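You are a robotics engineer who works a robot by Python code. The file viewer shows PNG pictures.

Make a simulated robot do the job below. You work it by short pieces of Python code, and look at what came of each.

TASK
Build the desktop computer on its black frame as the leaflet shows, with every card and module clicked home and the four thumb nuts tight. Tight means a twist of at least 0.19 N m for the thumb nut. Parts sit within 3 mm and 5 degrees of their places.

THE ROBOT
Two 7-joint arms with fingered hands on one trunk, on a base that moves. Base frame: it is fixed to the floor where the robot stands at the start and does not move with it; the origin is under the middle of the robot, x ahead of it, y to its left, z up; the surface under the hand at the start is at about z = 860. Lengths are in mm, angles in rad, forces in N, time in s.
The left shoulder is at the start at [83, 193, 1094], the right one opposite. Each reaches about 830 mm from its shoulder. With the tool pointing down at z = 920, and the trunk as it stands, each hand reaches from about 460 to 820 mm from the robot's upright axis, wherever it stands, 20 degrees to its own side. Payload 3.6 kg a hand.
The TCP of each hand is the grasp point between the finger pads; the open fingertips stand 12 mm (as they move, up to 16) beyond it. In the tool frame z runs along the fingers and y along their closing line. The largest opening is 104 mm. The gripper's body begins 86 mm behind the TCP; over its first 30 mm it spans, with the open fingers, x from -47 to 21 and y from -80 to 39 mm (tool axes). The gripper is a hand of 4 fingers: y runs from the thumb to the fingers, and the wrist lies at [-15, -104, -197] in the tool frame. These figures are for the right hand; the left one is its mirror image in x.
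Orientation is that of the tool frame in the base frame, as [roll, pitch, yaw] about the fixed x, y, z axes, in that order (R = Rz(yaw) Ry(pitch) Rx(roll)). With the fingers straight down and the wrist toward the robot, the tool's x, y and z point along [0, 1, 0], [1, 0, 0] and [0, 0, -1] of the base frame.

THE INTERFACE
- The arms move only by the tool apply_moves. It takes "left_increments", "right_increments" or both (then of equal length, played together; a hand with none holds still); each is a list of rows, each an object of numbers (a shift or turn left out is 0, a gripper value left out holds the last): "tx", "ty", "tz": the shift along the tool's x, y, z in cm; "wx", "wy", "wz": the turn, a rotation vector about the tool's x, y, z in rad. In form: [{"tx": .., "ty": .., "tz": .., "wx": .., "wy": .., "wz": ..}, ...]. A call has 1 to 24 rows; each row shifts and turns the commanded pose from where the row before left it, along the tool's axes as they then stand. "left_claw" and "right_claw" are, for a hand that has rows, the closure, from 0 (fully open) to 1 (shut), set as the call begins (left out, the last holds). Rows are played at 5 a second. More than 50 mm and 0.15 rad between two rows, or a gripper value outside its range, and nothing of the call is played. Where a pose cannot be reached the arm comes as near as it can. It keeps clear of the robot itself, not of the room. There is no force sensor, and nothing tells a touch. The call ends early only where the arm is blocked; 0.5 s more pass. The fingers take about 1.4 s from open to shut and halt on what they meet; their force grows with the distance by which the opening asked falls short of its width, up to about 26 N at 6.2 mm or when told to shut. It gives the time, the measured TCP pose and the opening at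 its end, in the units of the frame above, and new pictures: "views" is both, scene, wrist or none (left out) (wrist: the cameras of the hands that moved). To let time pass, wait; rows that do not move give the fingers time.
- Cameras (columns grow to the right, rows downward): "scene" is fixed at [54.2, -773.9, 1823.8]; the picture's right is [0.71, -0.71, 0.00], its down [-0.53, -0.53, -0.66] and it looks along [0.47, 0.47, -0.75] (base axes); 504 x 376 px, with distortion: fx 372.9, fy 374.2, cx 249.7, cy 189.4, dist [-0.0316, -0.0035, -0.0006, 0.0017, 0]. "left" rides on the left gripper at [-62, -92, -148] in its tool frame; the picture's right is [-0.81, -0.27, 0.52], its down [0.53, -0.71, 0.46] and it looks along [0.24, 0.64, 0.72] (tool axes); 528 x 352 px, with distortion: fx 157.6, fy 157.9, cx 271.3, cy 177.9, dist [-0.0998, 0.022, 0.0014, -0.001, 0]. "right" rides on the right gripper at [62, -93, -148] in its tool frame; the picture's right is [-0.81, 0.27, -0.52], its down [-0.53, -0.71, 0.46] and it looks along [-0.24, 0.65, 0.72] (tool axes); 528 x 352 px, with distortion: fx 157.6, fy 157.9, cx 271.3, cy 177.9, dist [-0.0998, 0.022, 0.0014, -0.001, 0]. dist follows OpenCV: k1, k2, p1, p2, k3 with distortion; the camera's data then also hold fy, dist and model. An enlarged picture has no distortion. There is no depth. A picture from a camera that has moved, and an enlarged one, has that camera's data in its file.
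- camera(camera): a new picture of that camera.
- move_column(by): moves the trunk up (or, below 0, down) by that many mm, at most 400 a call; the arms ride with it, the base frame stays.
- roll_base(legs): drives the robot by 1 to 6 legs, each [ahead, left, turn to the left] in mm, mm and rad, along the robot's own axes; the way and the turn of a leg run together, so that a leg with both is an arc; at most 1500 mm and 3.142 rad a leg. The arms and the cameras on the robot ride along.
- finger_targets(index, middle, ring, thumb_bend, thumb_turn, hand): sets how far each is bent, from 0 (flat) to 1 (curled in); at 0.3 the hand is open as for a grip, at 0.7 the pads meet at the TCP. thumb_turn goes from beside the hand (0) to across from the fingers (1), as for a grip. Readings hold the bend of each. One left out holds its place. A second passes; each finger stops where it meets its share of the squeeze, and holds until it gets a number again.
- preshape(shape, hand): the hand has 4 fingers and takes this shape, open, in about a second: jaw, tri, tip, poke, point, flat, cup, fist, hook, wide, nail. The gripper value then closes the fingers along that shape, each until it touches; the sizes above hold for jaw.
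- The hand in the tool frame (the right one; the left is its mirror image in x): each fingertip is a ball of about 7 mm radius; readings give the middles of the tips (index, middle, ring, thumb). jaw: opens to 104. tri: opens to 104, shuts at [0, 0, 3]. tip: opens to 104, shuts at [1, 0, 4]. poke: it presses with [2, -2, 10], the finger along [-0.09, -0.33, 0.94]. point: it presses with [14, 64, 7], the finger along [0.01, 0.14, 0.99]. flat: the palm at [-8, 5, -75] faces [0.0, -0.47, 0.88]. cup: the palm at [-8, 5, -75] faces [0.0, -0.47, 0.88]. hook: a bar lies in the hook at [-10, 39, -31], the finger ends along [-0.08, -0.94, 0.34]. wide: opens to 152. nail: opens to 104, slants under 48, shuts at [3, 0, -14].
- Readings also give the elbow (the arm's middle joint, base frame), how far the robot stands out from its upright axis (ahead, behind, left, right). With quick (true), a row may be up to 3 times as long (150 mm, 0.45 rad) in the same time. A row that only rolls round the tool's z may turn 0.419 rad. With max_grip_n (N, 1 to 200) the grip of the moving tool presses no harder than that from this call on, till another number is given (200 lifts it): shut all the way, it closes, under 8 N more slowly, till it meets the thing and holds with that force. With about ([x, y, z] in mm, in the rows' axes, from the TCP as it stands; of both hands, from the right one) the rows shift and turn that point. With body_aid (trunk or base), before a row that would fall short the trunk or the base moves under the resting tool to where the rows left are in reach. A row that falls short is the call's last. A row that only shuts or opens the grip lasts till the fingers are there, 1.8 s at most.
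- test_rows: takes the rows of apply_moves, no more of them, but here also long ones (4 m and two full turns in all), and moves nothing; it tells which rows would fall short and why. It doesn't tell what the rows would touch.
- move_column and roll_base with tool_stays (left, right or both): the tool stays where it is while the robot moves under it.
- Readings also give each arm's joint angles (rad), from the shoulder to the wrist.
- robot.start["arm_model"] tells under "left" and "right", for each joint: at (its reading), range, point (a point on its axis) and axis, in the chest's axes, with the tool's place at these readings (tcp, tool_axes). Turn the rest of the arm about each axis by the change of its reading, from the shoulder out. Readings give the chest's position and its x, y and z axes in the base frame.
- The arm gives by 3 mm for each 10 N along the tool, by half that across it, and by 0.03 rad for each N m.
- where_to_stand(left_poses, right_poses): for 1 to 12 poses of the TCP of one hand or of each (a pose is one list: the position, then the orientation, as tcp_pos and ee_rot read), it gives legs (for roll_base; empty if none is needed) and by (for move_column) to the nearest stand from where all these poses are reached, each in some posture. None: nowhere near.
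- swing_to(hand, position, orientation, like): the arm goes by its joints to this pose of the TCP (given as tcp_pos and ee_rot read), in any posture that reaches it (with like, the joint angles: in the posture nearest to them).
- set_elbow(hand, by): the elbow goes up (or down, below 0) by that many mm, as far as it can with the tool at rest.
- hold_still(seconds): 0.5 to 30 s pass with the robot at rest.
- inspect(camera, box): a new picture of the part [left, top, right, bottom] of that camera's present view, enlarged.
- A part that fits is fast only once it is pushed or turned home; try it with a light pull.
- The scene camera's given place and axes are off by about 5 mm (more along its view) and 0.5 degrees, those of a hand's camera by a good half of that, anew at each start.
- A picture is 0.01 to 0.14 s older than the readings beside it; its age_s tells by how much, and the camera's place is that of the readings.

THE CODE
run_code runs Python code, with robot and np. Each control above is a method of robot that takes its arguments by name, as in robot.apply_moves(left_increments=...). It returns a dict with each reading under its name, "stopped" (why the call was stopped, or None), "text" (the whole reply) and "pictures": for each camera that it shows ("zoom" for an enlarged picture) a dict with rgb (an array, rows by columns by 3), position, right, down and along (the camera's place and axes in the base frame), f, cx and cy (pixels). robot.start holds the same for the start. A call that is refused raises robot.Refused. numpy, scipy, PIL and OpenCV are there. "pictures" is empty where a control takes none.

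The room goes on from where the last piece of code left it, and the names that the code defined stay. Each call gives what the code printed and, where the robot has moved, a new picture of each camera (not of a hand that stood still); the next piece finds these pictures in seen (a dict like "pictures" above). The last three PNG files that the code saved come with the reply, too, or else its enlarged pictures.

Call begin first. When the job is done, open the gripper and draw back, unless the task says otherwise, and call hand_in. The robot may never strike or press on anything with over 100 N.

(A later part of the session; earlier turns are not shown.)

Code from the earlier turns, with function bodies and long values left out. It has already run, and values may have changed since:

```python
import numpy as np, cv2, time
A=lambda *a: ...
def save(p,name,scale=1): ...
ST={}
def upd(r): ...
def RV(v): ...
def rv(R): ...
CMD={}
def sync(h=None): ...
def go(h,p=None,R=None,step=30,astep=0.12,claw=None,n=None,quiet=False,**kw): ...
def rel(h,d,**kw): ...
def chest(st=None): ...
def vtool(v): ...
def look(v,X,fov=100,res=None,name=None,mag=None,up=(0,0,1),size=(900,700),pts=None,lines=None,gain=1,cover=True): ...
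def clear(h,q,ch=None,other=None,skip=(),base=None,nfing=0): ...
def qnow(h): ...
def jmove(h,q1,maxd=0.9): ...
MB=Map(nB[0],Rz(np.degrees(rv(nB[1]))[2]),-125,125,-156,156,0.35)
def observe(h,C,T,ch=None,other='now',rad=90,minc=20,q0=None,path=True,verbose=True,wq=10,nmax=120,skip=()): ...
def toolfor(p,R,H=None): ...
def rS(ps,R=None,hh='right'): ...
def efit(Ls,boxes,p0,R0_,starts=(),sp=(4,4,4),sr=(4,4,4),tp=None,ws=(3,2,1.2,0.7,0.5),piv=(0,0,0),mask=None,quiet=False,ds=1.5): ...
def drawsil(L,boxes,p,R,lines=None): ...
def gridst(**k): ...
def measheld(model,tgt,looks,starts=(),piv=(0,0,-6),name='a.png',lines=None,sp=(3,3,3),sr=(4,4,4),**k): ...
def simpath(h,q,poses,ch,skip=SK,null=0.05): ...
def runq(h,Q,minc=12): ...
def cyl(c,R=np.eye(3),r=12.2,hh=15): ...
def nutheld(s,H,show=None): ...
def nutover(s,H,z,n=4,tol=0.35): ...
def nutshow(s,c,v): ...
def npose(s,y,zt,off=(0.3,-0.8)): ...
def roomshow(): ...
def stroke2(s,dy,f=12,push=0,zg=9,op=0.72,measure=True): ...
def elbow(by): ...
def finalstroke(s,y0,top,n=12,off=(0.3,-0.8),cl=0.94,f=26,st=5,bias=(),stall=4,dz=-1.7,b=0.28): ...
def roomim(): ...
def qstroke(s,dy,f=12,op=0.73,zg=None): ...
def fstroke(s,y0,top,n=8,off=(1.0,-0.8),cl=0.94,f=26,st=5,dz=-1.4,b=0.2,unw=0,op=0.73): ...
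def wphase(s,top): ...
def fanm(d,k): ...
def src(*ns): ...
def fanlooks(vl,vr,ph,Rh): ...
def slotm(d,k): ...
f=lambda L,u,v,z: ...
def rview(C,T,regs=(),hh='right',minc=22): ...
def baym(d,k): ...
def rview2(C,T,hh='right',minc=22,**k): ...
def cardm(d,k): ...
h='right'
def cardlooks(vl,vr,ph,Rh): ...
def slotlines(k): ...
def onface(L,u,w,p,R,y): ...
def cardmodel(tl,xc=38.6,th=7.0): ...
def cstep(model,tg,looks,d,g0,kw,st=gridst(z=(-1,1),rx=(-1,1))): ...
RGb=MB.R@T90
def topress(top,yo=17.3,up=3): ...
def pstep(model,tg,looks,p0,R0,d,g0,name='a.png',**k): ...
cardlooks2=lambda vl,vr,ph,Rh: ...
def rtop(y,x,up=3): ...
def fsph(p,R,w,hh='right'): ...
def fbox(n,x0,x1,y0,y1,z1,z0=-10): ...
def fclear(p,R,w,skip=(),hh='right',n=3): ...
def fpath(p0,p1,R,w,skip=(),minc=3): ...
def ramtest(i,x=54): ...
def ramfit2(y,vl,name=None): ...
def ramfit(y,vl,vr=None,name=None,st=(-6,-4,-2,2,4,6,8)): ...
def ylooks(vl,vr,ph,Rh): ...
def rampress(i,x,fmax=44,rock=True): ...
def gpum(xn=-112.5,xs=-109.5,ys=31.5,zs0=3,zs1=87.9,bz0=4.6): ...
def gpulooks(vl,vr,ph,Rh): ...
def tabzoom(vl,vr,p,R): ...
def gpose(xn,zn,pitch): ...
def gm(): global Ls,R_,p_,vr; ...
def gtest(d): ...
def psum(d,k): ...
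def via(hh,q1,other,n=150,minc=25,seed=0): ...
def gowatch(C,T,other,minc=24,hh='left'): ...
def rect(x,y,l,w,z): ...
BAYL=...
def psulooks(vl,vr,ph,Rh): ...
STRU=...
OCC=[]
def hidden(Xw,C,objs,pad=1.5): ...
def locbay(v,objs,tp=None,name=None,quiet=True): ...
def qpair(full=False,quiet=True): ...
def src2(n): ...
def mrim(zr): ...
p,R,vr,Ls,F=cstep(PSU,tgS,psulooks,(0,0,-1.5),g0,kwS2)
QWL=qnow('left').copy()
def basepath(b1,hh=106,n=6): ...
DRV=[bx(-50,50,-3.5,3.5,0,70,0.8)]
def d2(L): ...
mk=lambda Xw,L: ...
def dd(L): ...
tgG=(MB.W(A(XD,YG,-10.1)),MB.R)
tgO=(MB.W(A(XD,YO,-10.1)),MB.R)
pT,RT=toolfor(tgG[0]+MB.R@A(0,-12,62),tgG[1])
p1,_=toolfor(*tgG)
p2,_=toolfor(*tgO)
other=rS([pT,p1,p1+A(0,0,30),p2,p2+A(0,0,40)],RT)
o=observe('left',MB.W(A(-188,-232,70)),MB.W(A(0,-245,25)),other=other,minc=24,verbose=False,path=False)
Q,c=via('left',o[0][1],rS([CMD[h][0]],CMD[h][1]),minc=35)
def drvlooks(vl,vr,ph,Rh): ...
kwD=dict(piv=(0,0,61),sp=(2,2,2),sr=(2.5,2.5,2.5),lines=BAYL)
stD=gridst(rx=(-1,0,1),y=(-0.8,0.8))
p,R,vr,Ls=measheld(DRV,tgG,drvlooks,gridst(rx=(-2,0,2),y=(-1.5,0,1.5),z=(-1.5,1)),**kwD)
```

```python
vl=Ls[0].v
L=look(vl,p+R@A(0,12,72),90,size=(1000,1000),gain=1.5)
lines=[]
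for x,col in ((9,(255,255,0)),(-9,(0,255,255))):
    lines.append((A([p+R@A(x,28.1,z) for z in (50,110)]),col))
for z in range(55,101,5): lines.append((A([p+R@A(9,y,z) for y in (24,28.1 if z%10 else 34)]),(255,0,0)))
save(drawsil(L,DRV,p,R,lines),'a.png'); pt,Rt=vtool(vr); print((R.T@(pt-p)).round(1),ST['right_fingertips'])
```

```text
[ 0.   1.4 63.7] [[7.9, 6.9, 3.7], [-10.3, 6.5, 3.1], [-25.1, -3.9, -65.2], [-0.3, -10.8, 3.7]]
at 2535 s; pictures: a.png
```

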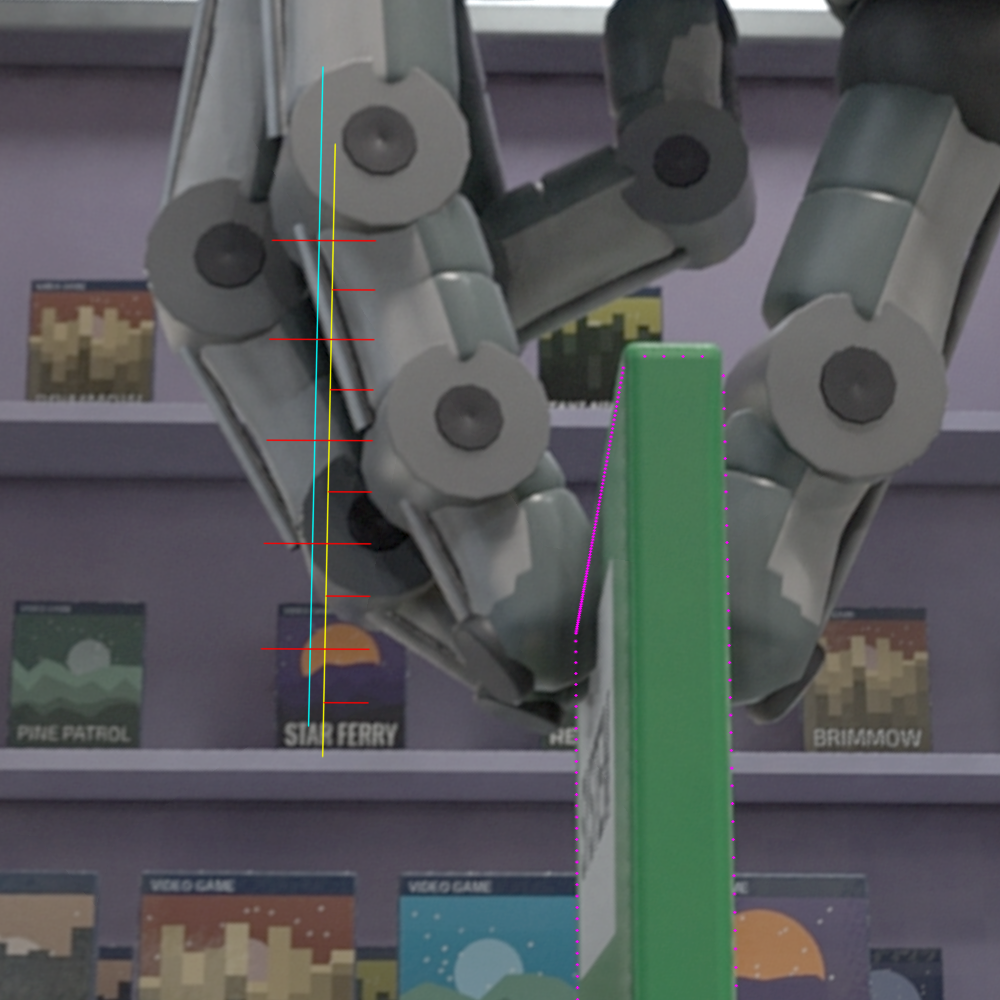

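```python
def dends(p,R,tg): return np.array([tg[1].T@(p+R@A(s*50,0,0)-tg[0])-A(s*50,0,0) for s in (-1,1)])
def dservo(tg,z,lean,vr,n=4,tol=(0.7,0.5),gain=0.7,kw=None,dy=0,dx=0):
    P=tg[0]+MB.R@A(dx,dy,z); Rr0=tg[1]@RV(A(np.radians(lean),0,0))
    for i in range(n):
        p,Rt=toolfor(P,Rr0); pm,Rr=vtool(vr); d=p-pm; w=rv(Rt@Rr.T)
        d=d*np.where(np.abs(d)>2.5,1,gain); w=w*np.where(np.abs(w)>0.015,1,gain)
        go(h,CMD[h][0]+d,RV(w)@CMD[h][1],step=4,astep=0.03,quiet=True)
        p,R,vr,Ls=measheld(DRV,tg,drvlooks,stD,quiet=True,**(kw or kwD)); e=dends(p,R,tg); print('   ends',e.round(2).tolist())
        if (np.abs(e[:,:2]-A(dx,dy))<A(tol)).all() and abs(e[0,2]-e[1,2])<1.0 and abs(e[:,2].mean()-z)<1.3: return True,vr
    return False,vr
ok,vr=dservo(tgG,30,4.5,vr,n=2,tol=(1.5,1.5)); print(ok)
ok,vr=dservo(tgG,19.5,4.5,vr,n=4); print(ok)
```

```text
off [-0.67 -0.57 31.44] rot [4.36 0.03 0.82] give [0.2  0.27 2.28] w 2.5 t2538
   ends [[-0.63, -1.26, 31.41], [-0.72, 0.13, 31.46]]
  off [-0.86  0.47 30.67] rot [4.55 0.26 0.31] give [-0.12  0.51  2.87] w 2.5 t2538
   ends [[-0.81, 0.21, 30.86], [-0.92, 0.72, 30.48]]
True
  off [ 0.59 -0.93 18.18] rot [ 3.92 -0.06  0.36] give [0.59 0.02 1.68] w 2.5 t2539
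   ends [[0.65, -1.21, 18.08], [0.53, -0.65, 18.27]]
  off [ 1.25 -0.78 19.86] rot [ 4.64  0.1  -0.08] give [ 0.38 -0.85  2.43] w 2.5 t2540
   ends [[1.32, -0.68, 19.91], [1.18, -0.88, 19.81]]
  off [ 1.08  0.7  19.69] rot [ 4.79  0.17 -0.1 ] give [ 1.18 -0.11  2.27] w 2.5 t2540
   ends [[1.16, 0.81, 19.8], [1.0, 0.58, 19.59]]
  off [ 1.62  0.53 19.36] rot [ 4.48 -0.4  -0.07] give [2.02 0.3  1.96] w 2.5 t2541
   ends [[1.71, 0.65, 18.97], [1.53, 0.42, 19.75]]
False
at 2541 s; pictures: scene, right, a.png
```

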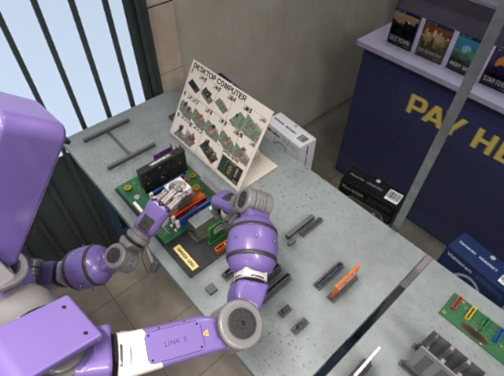

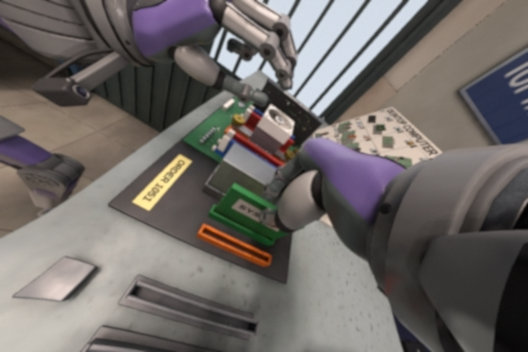

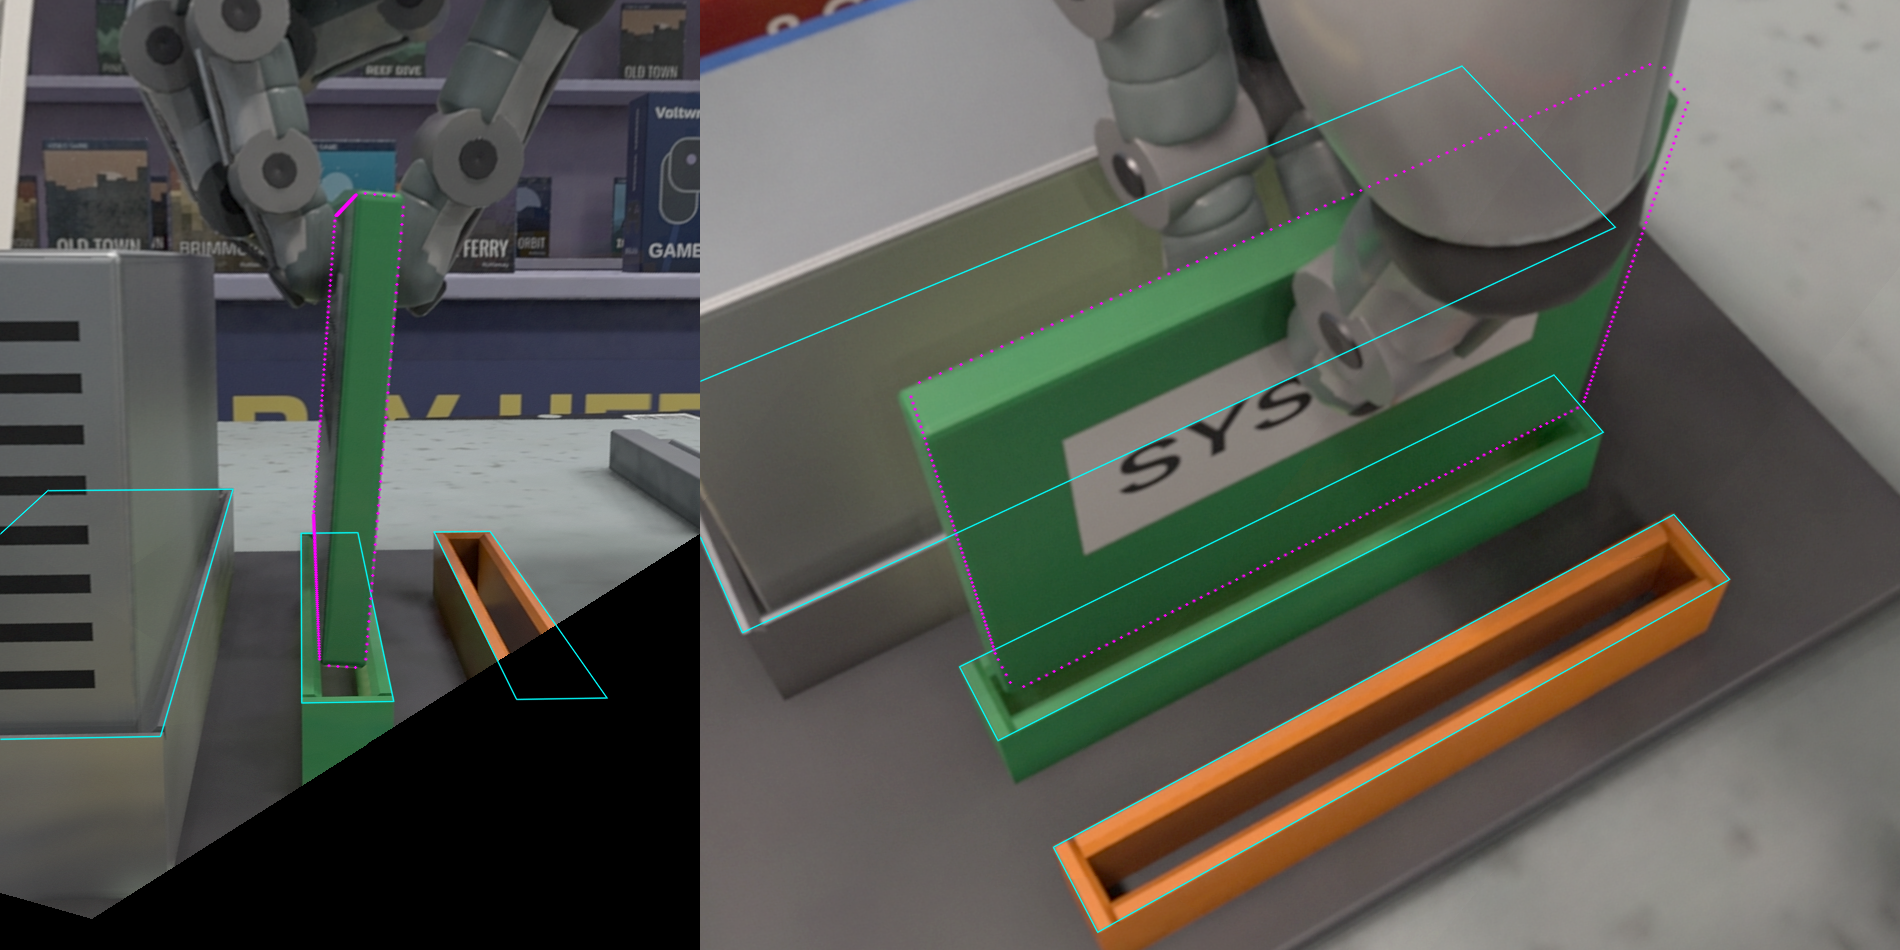

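```python
stD=gridst(x=(-1.6,0,1.6),rx=(-0.7,0.7))
p,R,vr,Ls=measheld(DRV,tgG,drvlooks,stD,**kwD); print(dends(p,R,tgG).round(2))
```

```text
efit [np.float64(0.68), np.float64(0.56)] [-0.01 -0.03  0.02  0.02 -0.   -0.02] others [np.float64(0.62), np.float64(0.62), np.float64(0.62), np.float64(0.62), np.float64(0.62), np.float64(0.62)]
  off [ 1.62  0.53 19.37] rot [ 4.49 -0.4  -0.09] give [2.02 0.31 1.94] w 2.5 t2541
[[ 1.72  0.66 18.96]
 [ 1.51  0.39 19.77]]
at 2541 s; pictures: a.png
```

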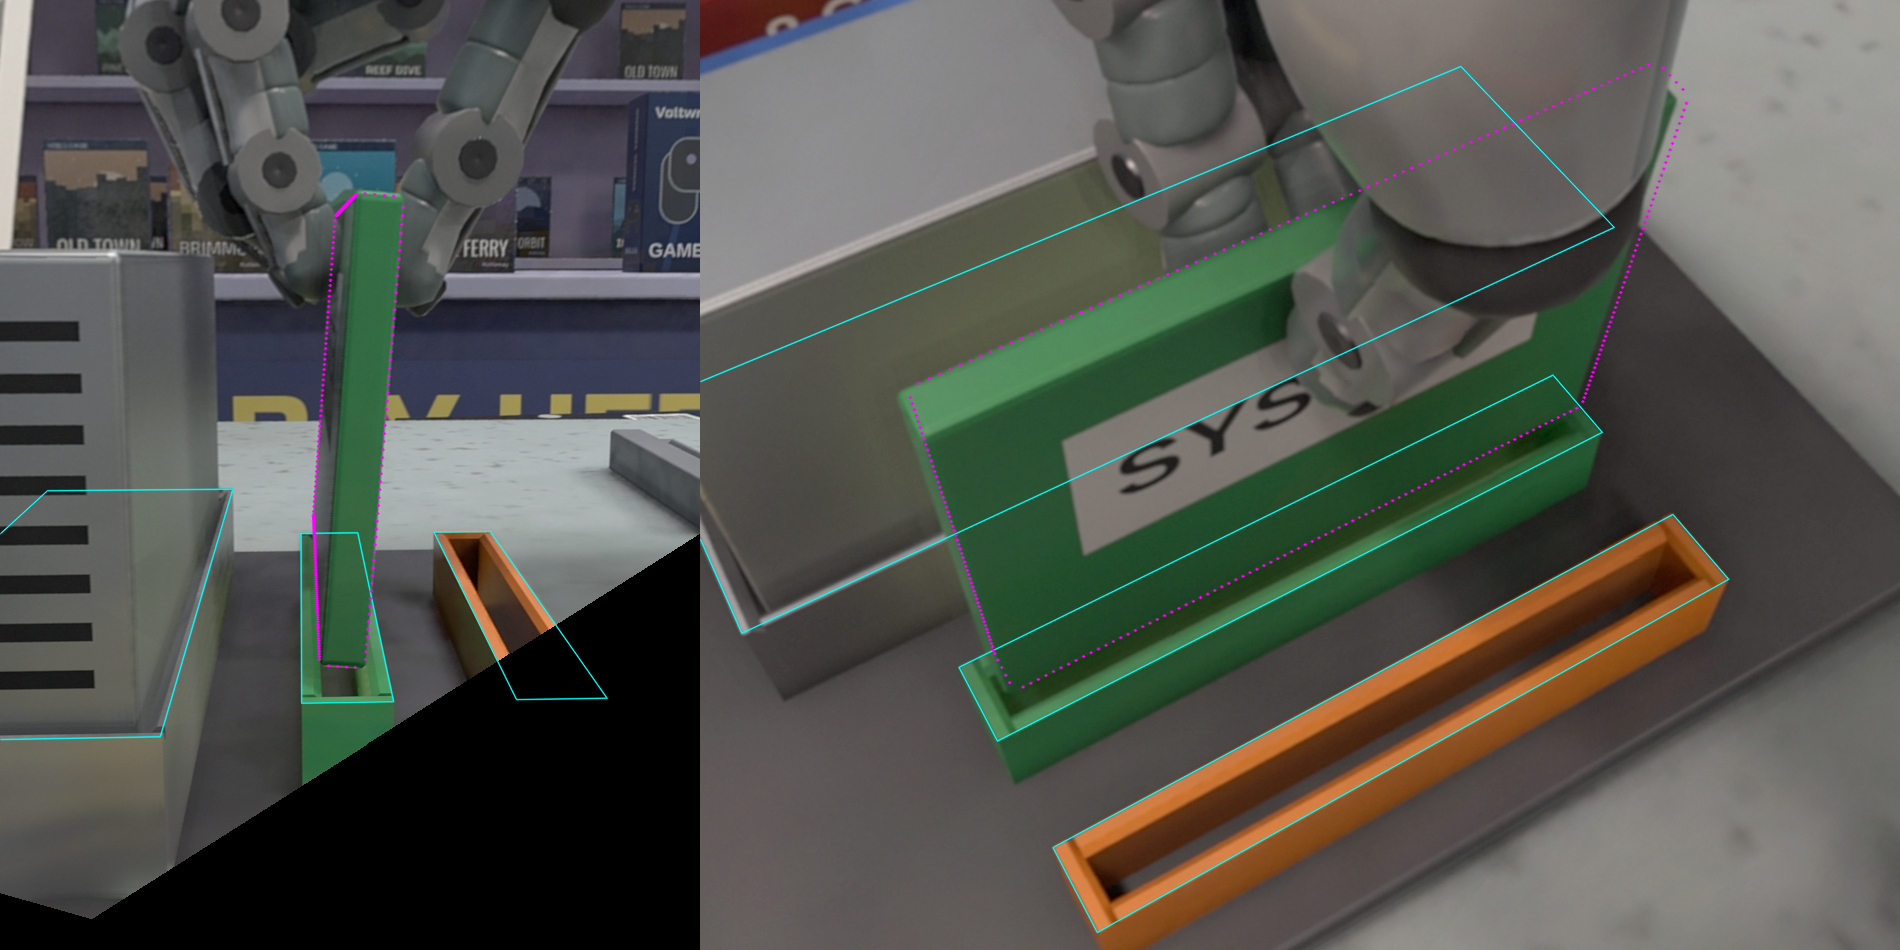

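```python
def chroma(L,kind='g'):
    import copy
    M=copy.copy(L); a=L.im.astype(float); s=a.sum(2)+30
    c=((a[...,1]-0.5*(a[...,0]+a[...,2]))/s*3*200+60) if kind=='g' else ((a[...,0]-a[...,2])/s*3*120+40)
    c=np.clip(c,1,255); M.im=np.dstack([c,0.5*c+0.5*a.mean(2),c]).astype(np.uint8); M.im[a.max(2)==0]=0
    return M
KIND='g'
def drvlooks(vl,vr,ph,Rh): 
    L1=look(vl,ph+Rh@A(-30,0,34),115,size=(700,950),gain=1.3); L2=look(vr,ph+Rh@A(-4,-4,24),165,size=(1200,950),gain=1.4)
    return [L1,chroma(L2,KIND)]
kwD2=dict(kwD); kwD2['mask']=mrim(9.0)
p,R,vr,Ls=measheld(DRV,tgG,drvlooks,stD,**kwD2); print(dends(p,R,tgG).round(2))
```

```text
efit [np.float64(0.68), np.float64(0.51)] [-1.36  0.1  -0.09  0.01 -0.02 -0.02] others [np.float64(0.6), np.float64(0.58), np.float64(0.56), np.float64(0.56), np.float64(0.56), np.float64(0.56)]
  off [ 0.27  0.62 19.28] rot [ 4.5  -0.42 -0.11] give [2.02 0.3  1.95] w 2.5 t2541
[[ 0.38  0.79 18.86]
 [ 0.16  0.46 19.7 ]]
at 2541 s; pictures: a.png
```

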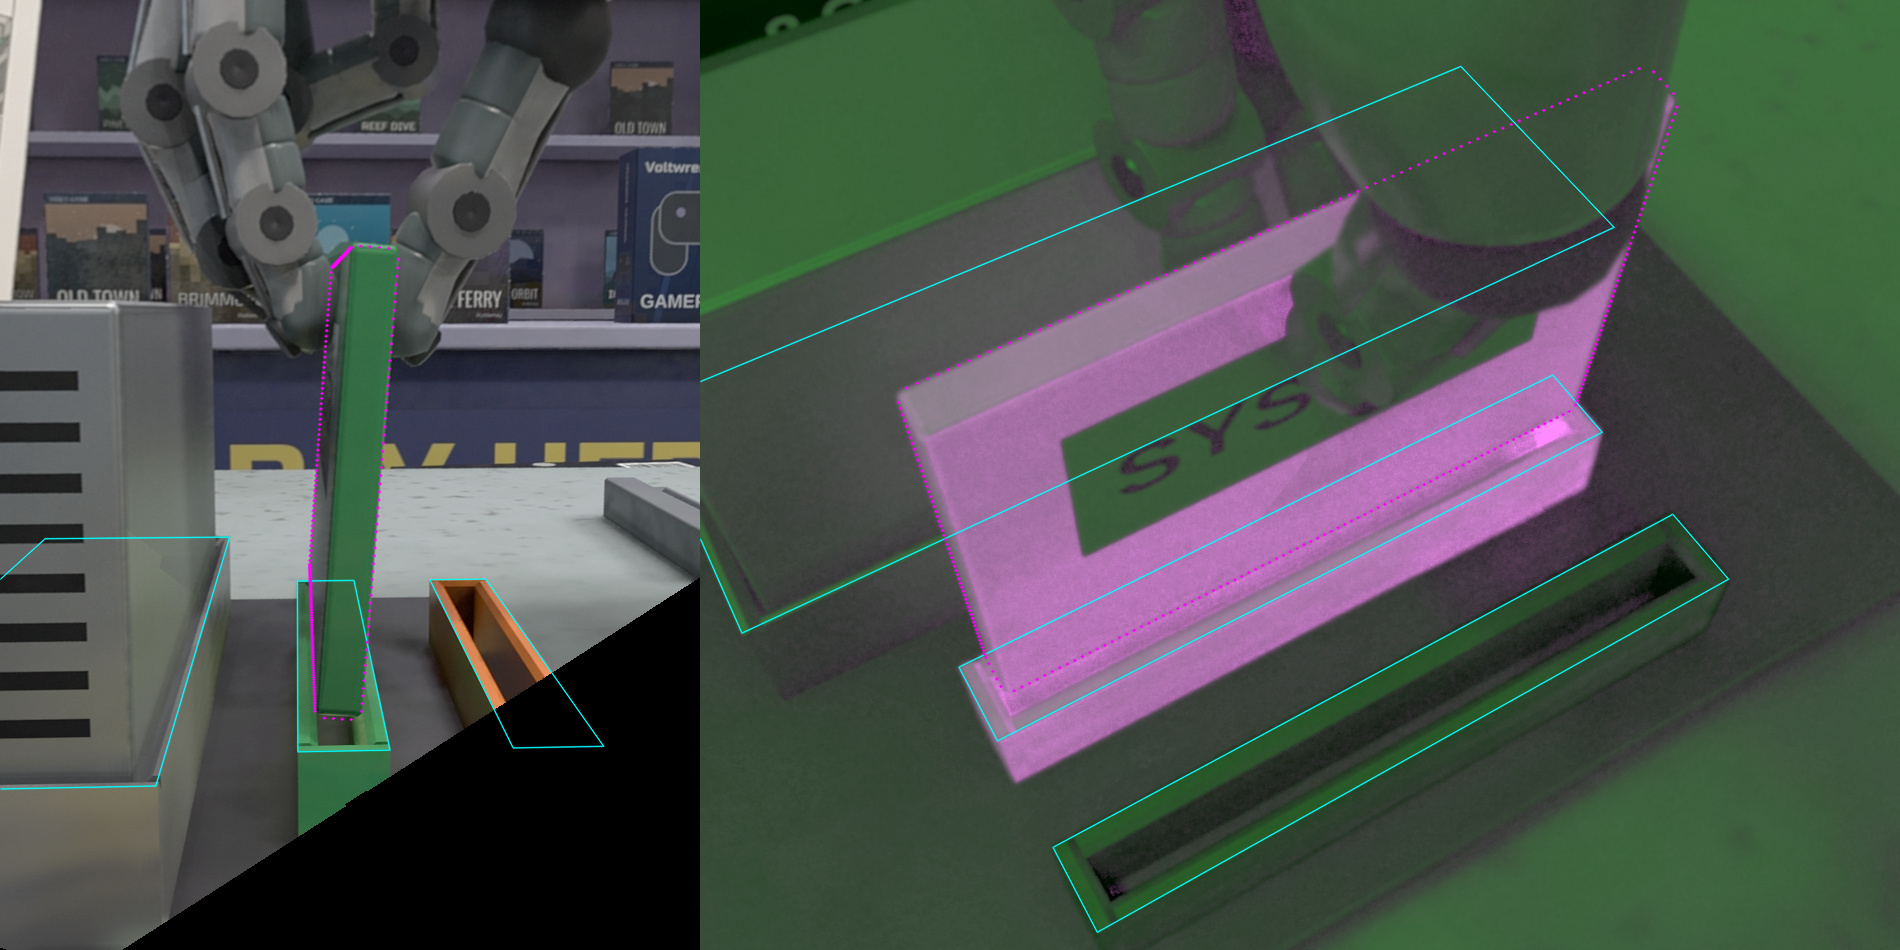

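```python
g0=vtool(vr)[0]-CMD[h][0]
def dstep(tg,d):
    global p,R,vr,Ls,F
    p,R,vr,Ls,F=cstep(DRV,tg,drvlooks,d,g0,kwD2,st=gridst(x=(-1,1),rx=(-0.7,0.7))); e=dends(p,R,tg); print('    ends',e.round(2).tolist()); return e
e=dstep(tgG,(0,-0.4,-3.5))
e=dstep(tgG,(-0.6*e[:,0].mean(),-0.6*e[:,1].mean(),-3))
```

```text
off [-0.46 -0.05 16.37] rot [ 4.91 -0.45 -0.18] give [ 1.26 -0.32  2.42] w 2.5 t2542
    F [-2.5 -2.1  1.6] grip z 63.3 [[7.9, 6.9, 3.7], [-9.1, 8.0, 3.3], [-0.3, -10.8, 3.7]]
    ends [[-0.34, 0.18, 15.92], [-0.58, -0.29, 16.82]]
  off [ 0.25  0.66 13.11] rot [ 4.88 -0.29 -0.14] give [1.9  0.61 1.9 ] w 2.5 t2542
    F [-0.4  1.  -0.2] grip z 63.0 [[7.9, 6.9, 3.7], [-9.1, 8.0, 3.3], [-0.3, -10.8, 3.7]]
    ends [[0.38, 0.86, 12.8], [0.12, 0.46, 13.43]]
at 2542 s; pictures: scene, right, a.png
```

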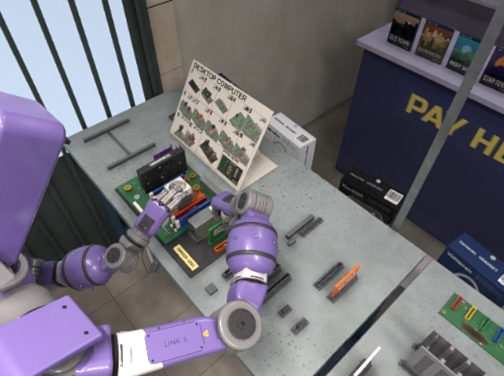

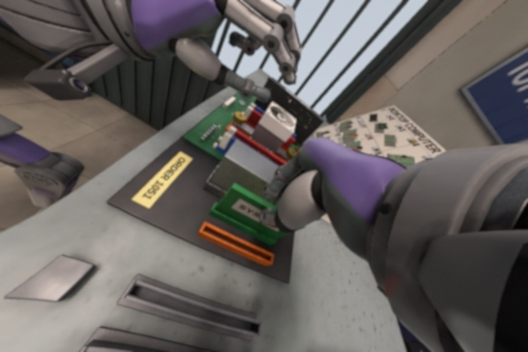

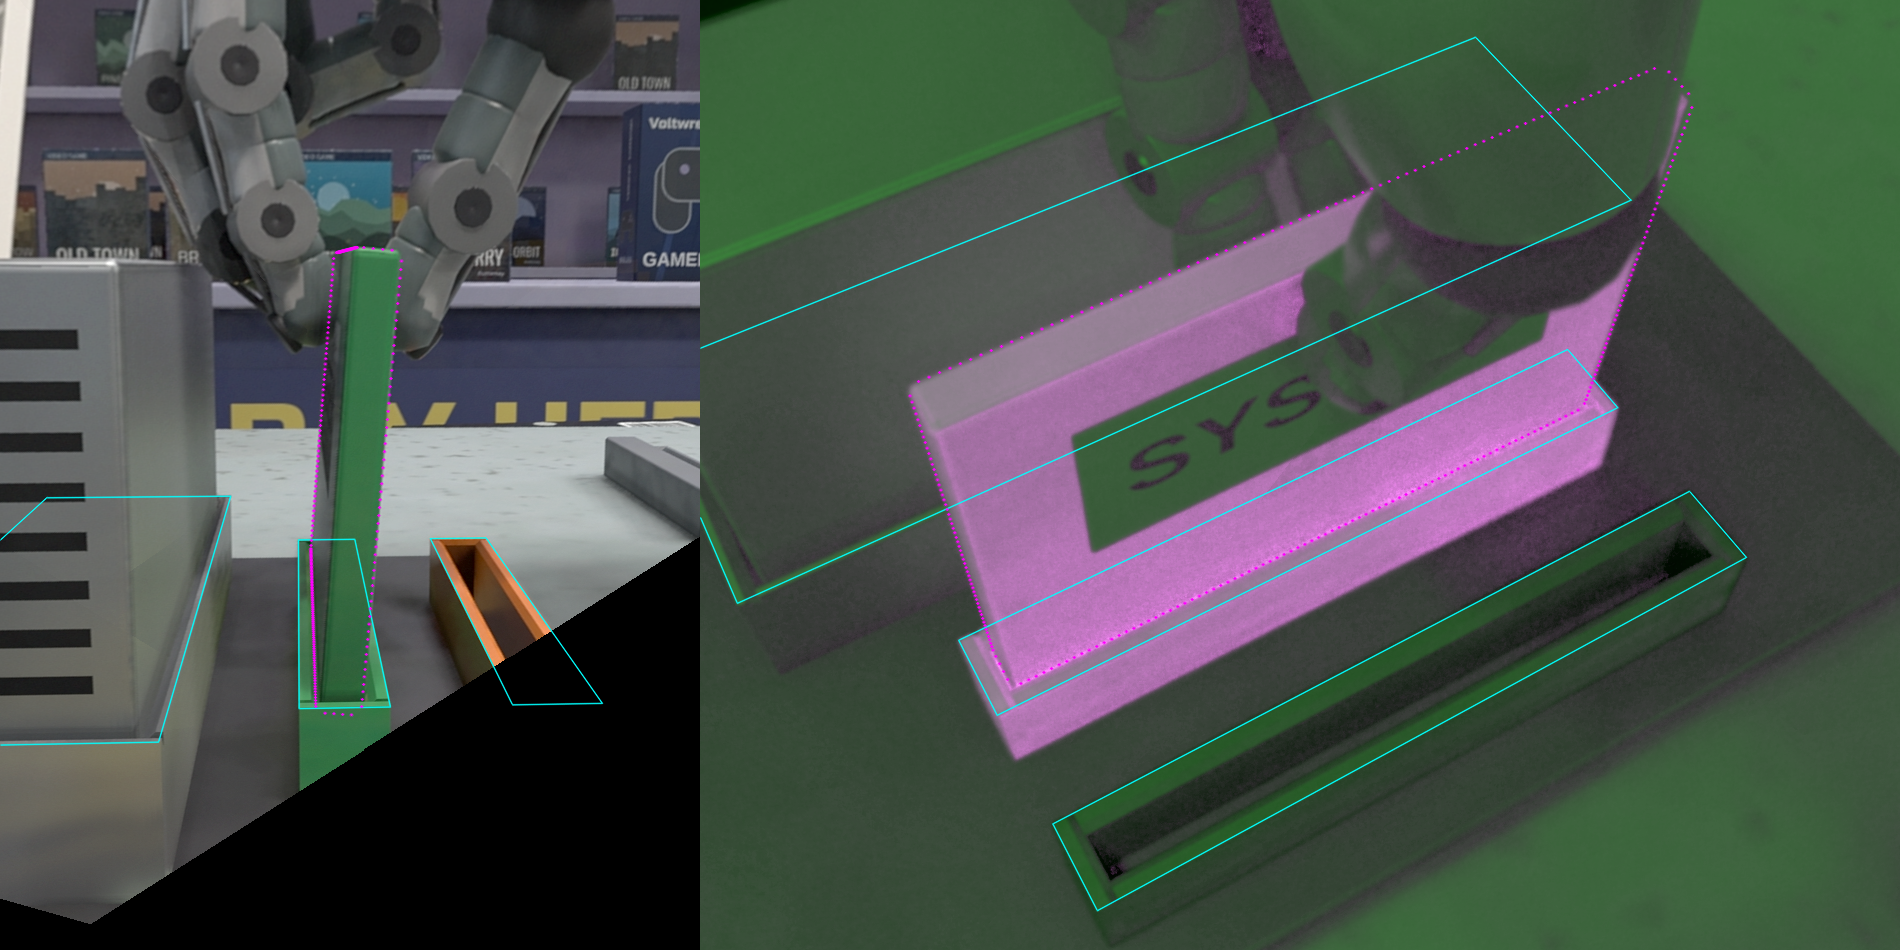

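```python
e=dstep(tgG,(-0.1,-0.4,-2.5))
if F<4: e=dstep(tgG,(0,0,-2))
vl=Ls[0].v; L=look(vl,MB.W(A(38,-225,68)),60,size=(900,800),gain=1.5)
save(drawsil(L,DRV,p,R,[(A([MB.W(A(x,-211.7,z)) for z in (50,71)]),(255,255,0)) for x in (29,38,47)]),'b.png')
```

```text
off [-0.31  0.28 10.96] rot [ 5.11 -0.51 -0.11] give [1.29 0.41 2.25] w 2.5 t2543
    F [-2.4  0.3  1. ] grip z 63.0 [[7.9, 6.9, 3.7], [-9.1, 8.0, 3.3], [-0.3, -10.8, 3.7]]
    ends [[-0.17, 0.47, 10.44], [-0.45, 0.1, 11.48]]
  off [-0.27  0.5   8.75] rot [ 5.35 -0.51 -0.12] give [1.38 0.33 2.04] w 2.5 t2543
    F [-2.1  0.1  0.3] grip z 63.0 [[7.9, 6.9, 3.7], [-9.1, 8.0, 3.3], [-0.3, -10.8, 3.7]]
    ends [[-0.11, 0.7, 8.23], [-0.42, 0.3, 9.27]]
at 2543 s; pictures: scene, right, a.png, b.png
```

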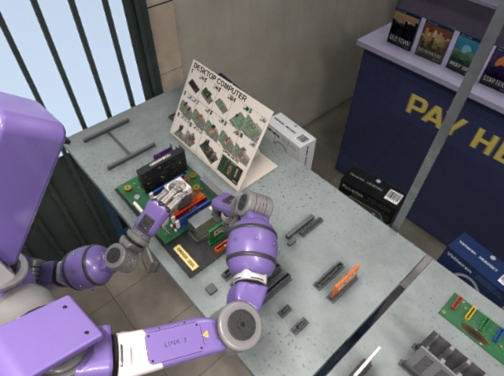

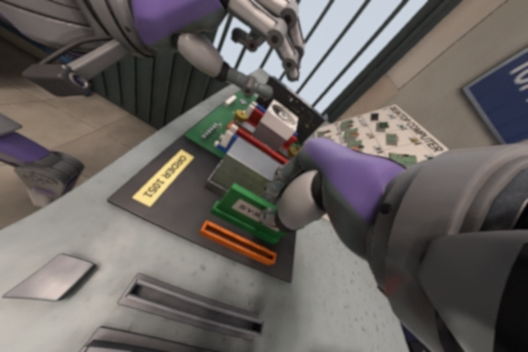

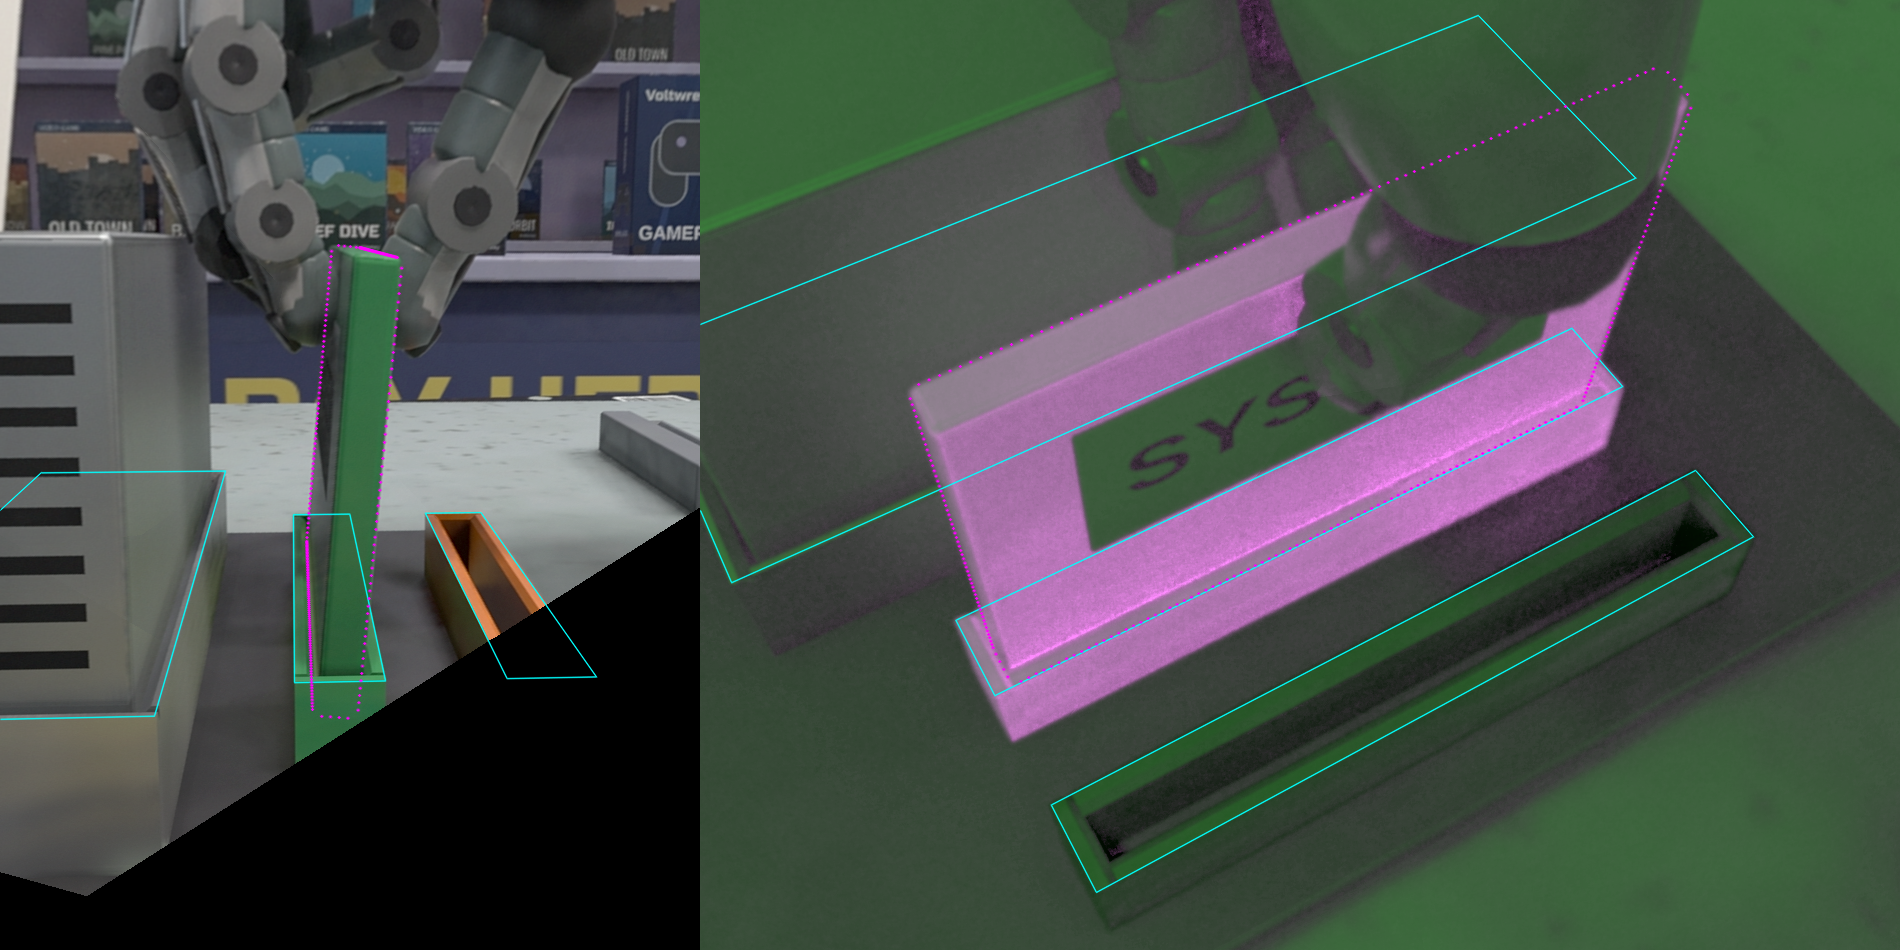

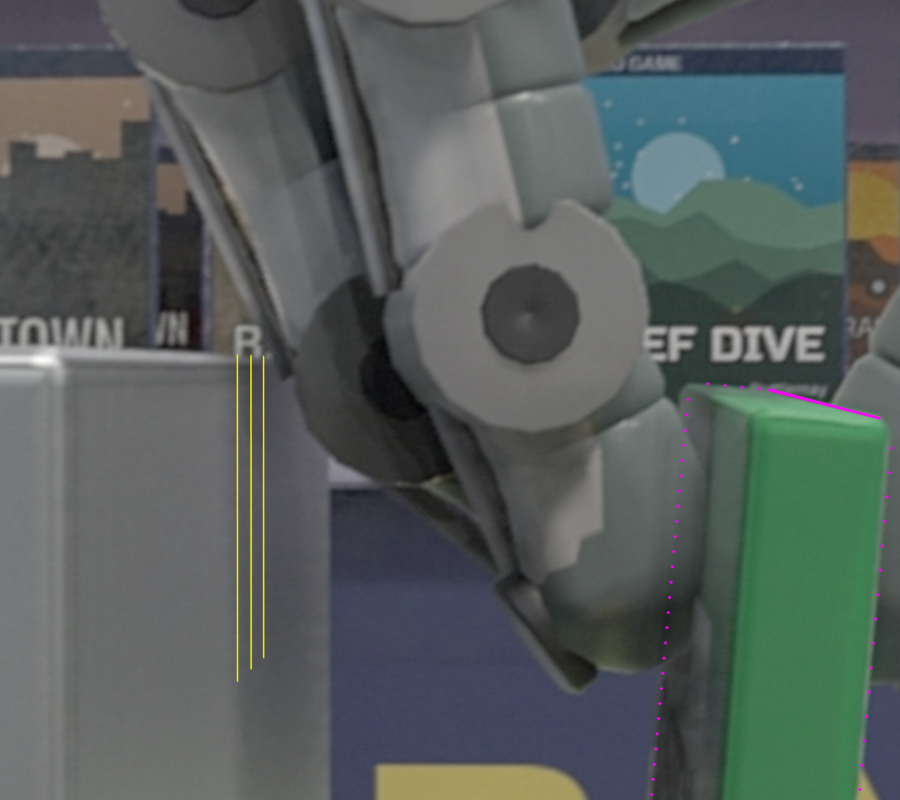

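```python
r=upd(robot.finger_targets(thumb_bend=0.65,hand='right')); print(ST['right_fingertips'],ST['right_bend'])
def freefit(tg,p0,R0,name='a.png',zs=(-8,-6,-4,-2,0),rx=(-4,-2,0)):
    vl,vr=qpair(); Ls=drvlooks(vl,vr,p0,R0)
    p,R=efit(Ls,DRV,p0,R0,gridst(z=zs,rx=rx),tp=vtool(vr),piv=(0,0,5),sp=(1,1,8),sr=(5,2,1),mask=mrim(9.0),quiet=True)
    print('off',(tg[1].T@(p-tg[0])).round(2),'rot',np.degrees(rv(tg[1].T@R)).round(2)); 
    if name: save(np.hstack([drawsil(L,DRV,p,R,BAYL) for L in Ls]),name)
    return p,R,vr,Ls
p,R,vr,Ls=freefit(tgG,p,R)
```

```text
[[8.3, 9.3, 4.5], [-9.3, 8.8, 3.8], [-25.1, -3.9, -65.2], [-0.3, -14.1, 2.8]] [0.67, 0.69, 1.0, 0.65, 1.0]
off [-0.09  0.58  3.61] rot [ 3.92  3.26 -0.06]
at 2544 s; pictures: scene, right, a.png
```

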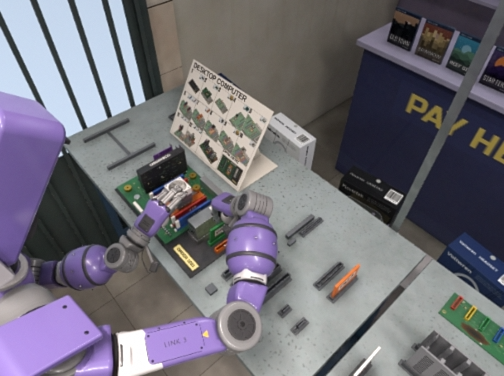

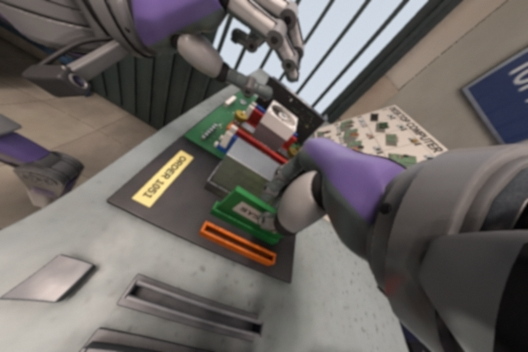

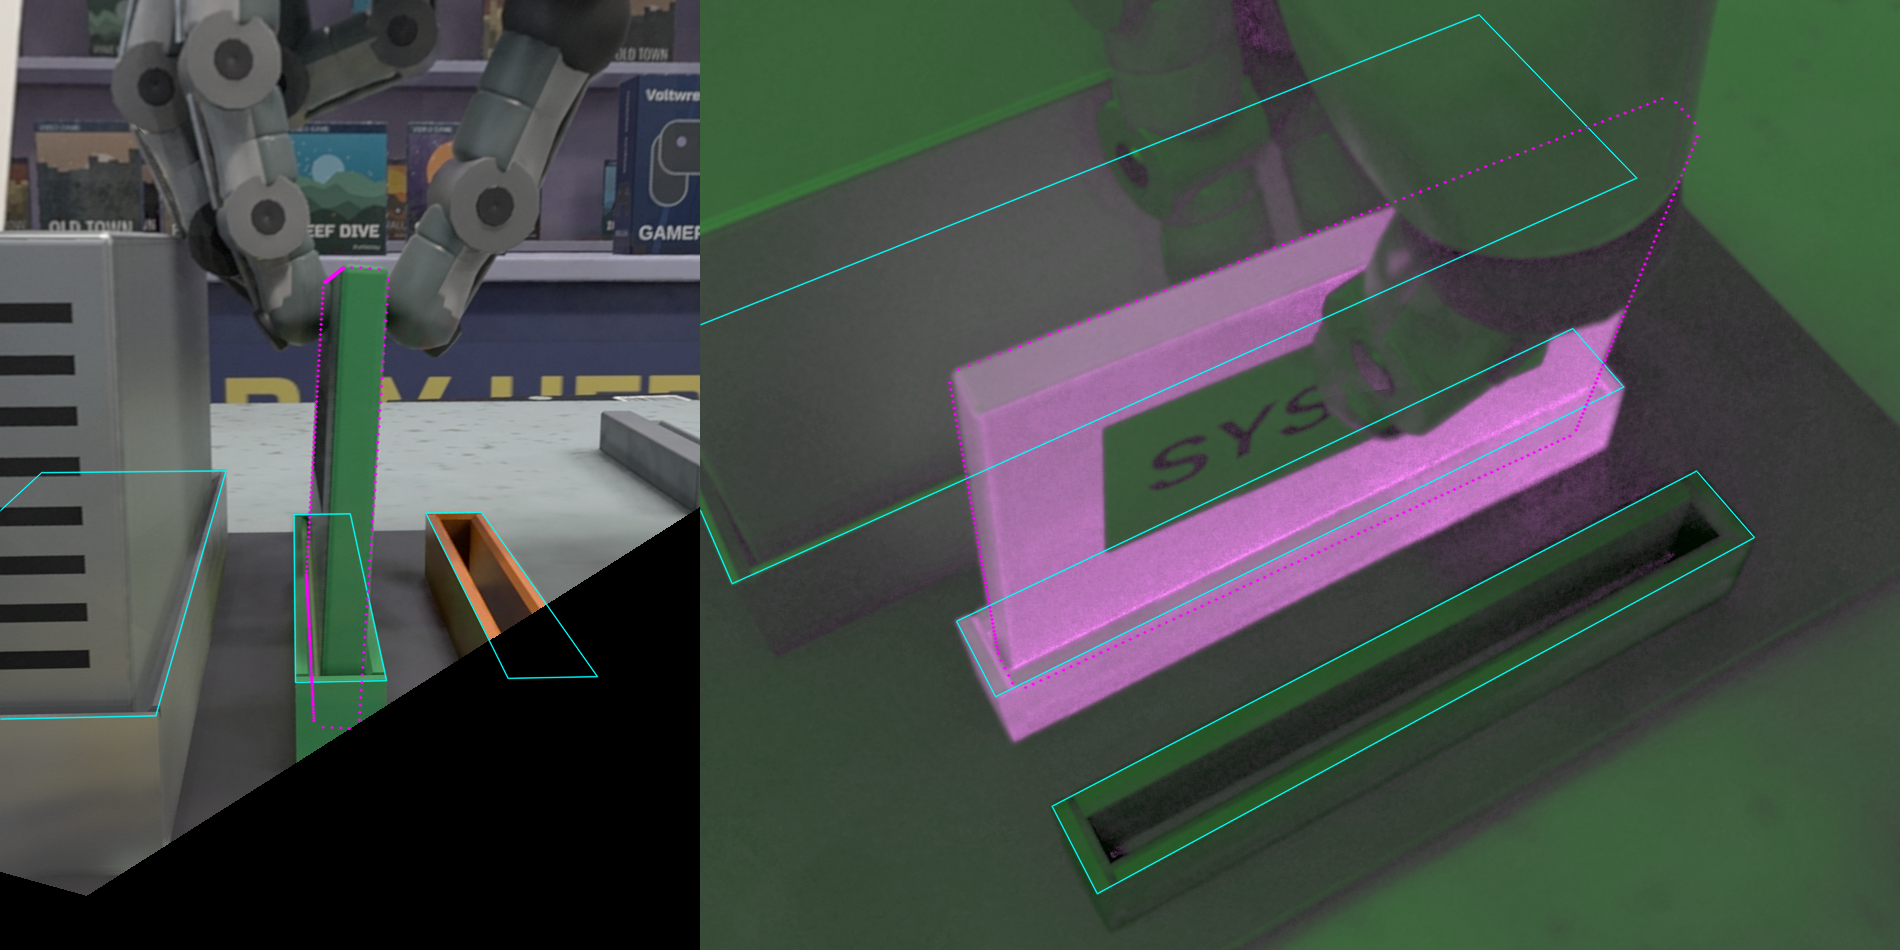

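```python
rel(h,MB.R@A(0,0.5,4),n=1,quiet=True); rel(h,MB.R@A(0,1.5,5),n=1,quiet=True); rel(h,MB.R@A(0,0,16),n=2,quiet=True)
HM=None; OCC.append((DRV,tgG[0],tgG[1]))
vl,vr=qpair(); Ls=drvlooks(vl,vr,*tgG)
def freefit2(tg,name='a.png',zs=(0,2,4),rx=(-2,0,2,4),ry=(0,)):
    vl,vr=qpair(); Ls=drvlooks(vl,vr,*tg)
    p,R=efit(Ls,DRV,tg[0],tg[1],gridst(z=zs,rx=rx,ry=ry),tp=vtool(vr),piv=(0,0,5),sp=(1,1,8),sr=(5,3,1),mask=mrim(9.0),quiet=True)
    print('off',(tg[1].T@(p-tg[0])).round(2),'rot',np.degrees(rv(tg[1].T@R)).round(2),'ends',dends(p,R,tg)[:,2].round(1)); 
    if name: save(np.hstack([drawsil(L,DRV,p,R,BAYL) for L in Ls]),name)
    return p,R,vr,Ls
p,R,vr,Ls=freefit2(tgG,ry=(0,3))
```

```text
off [ 0.29  0.31 -0.79] rot [ 0.47  0.12 -0.12] ends [-0.7 -0.9]
at 2546 s; pictures: scene, right, a.png
```

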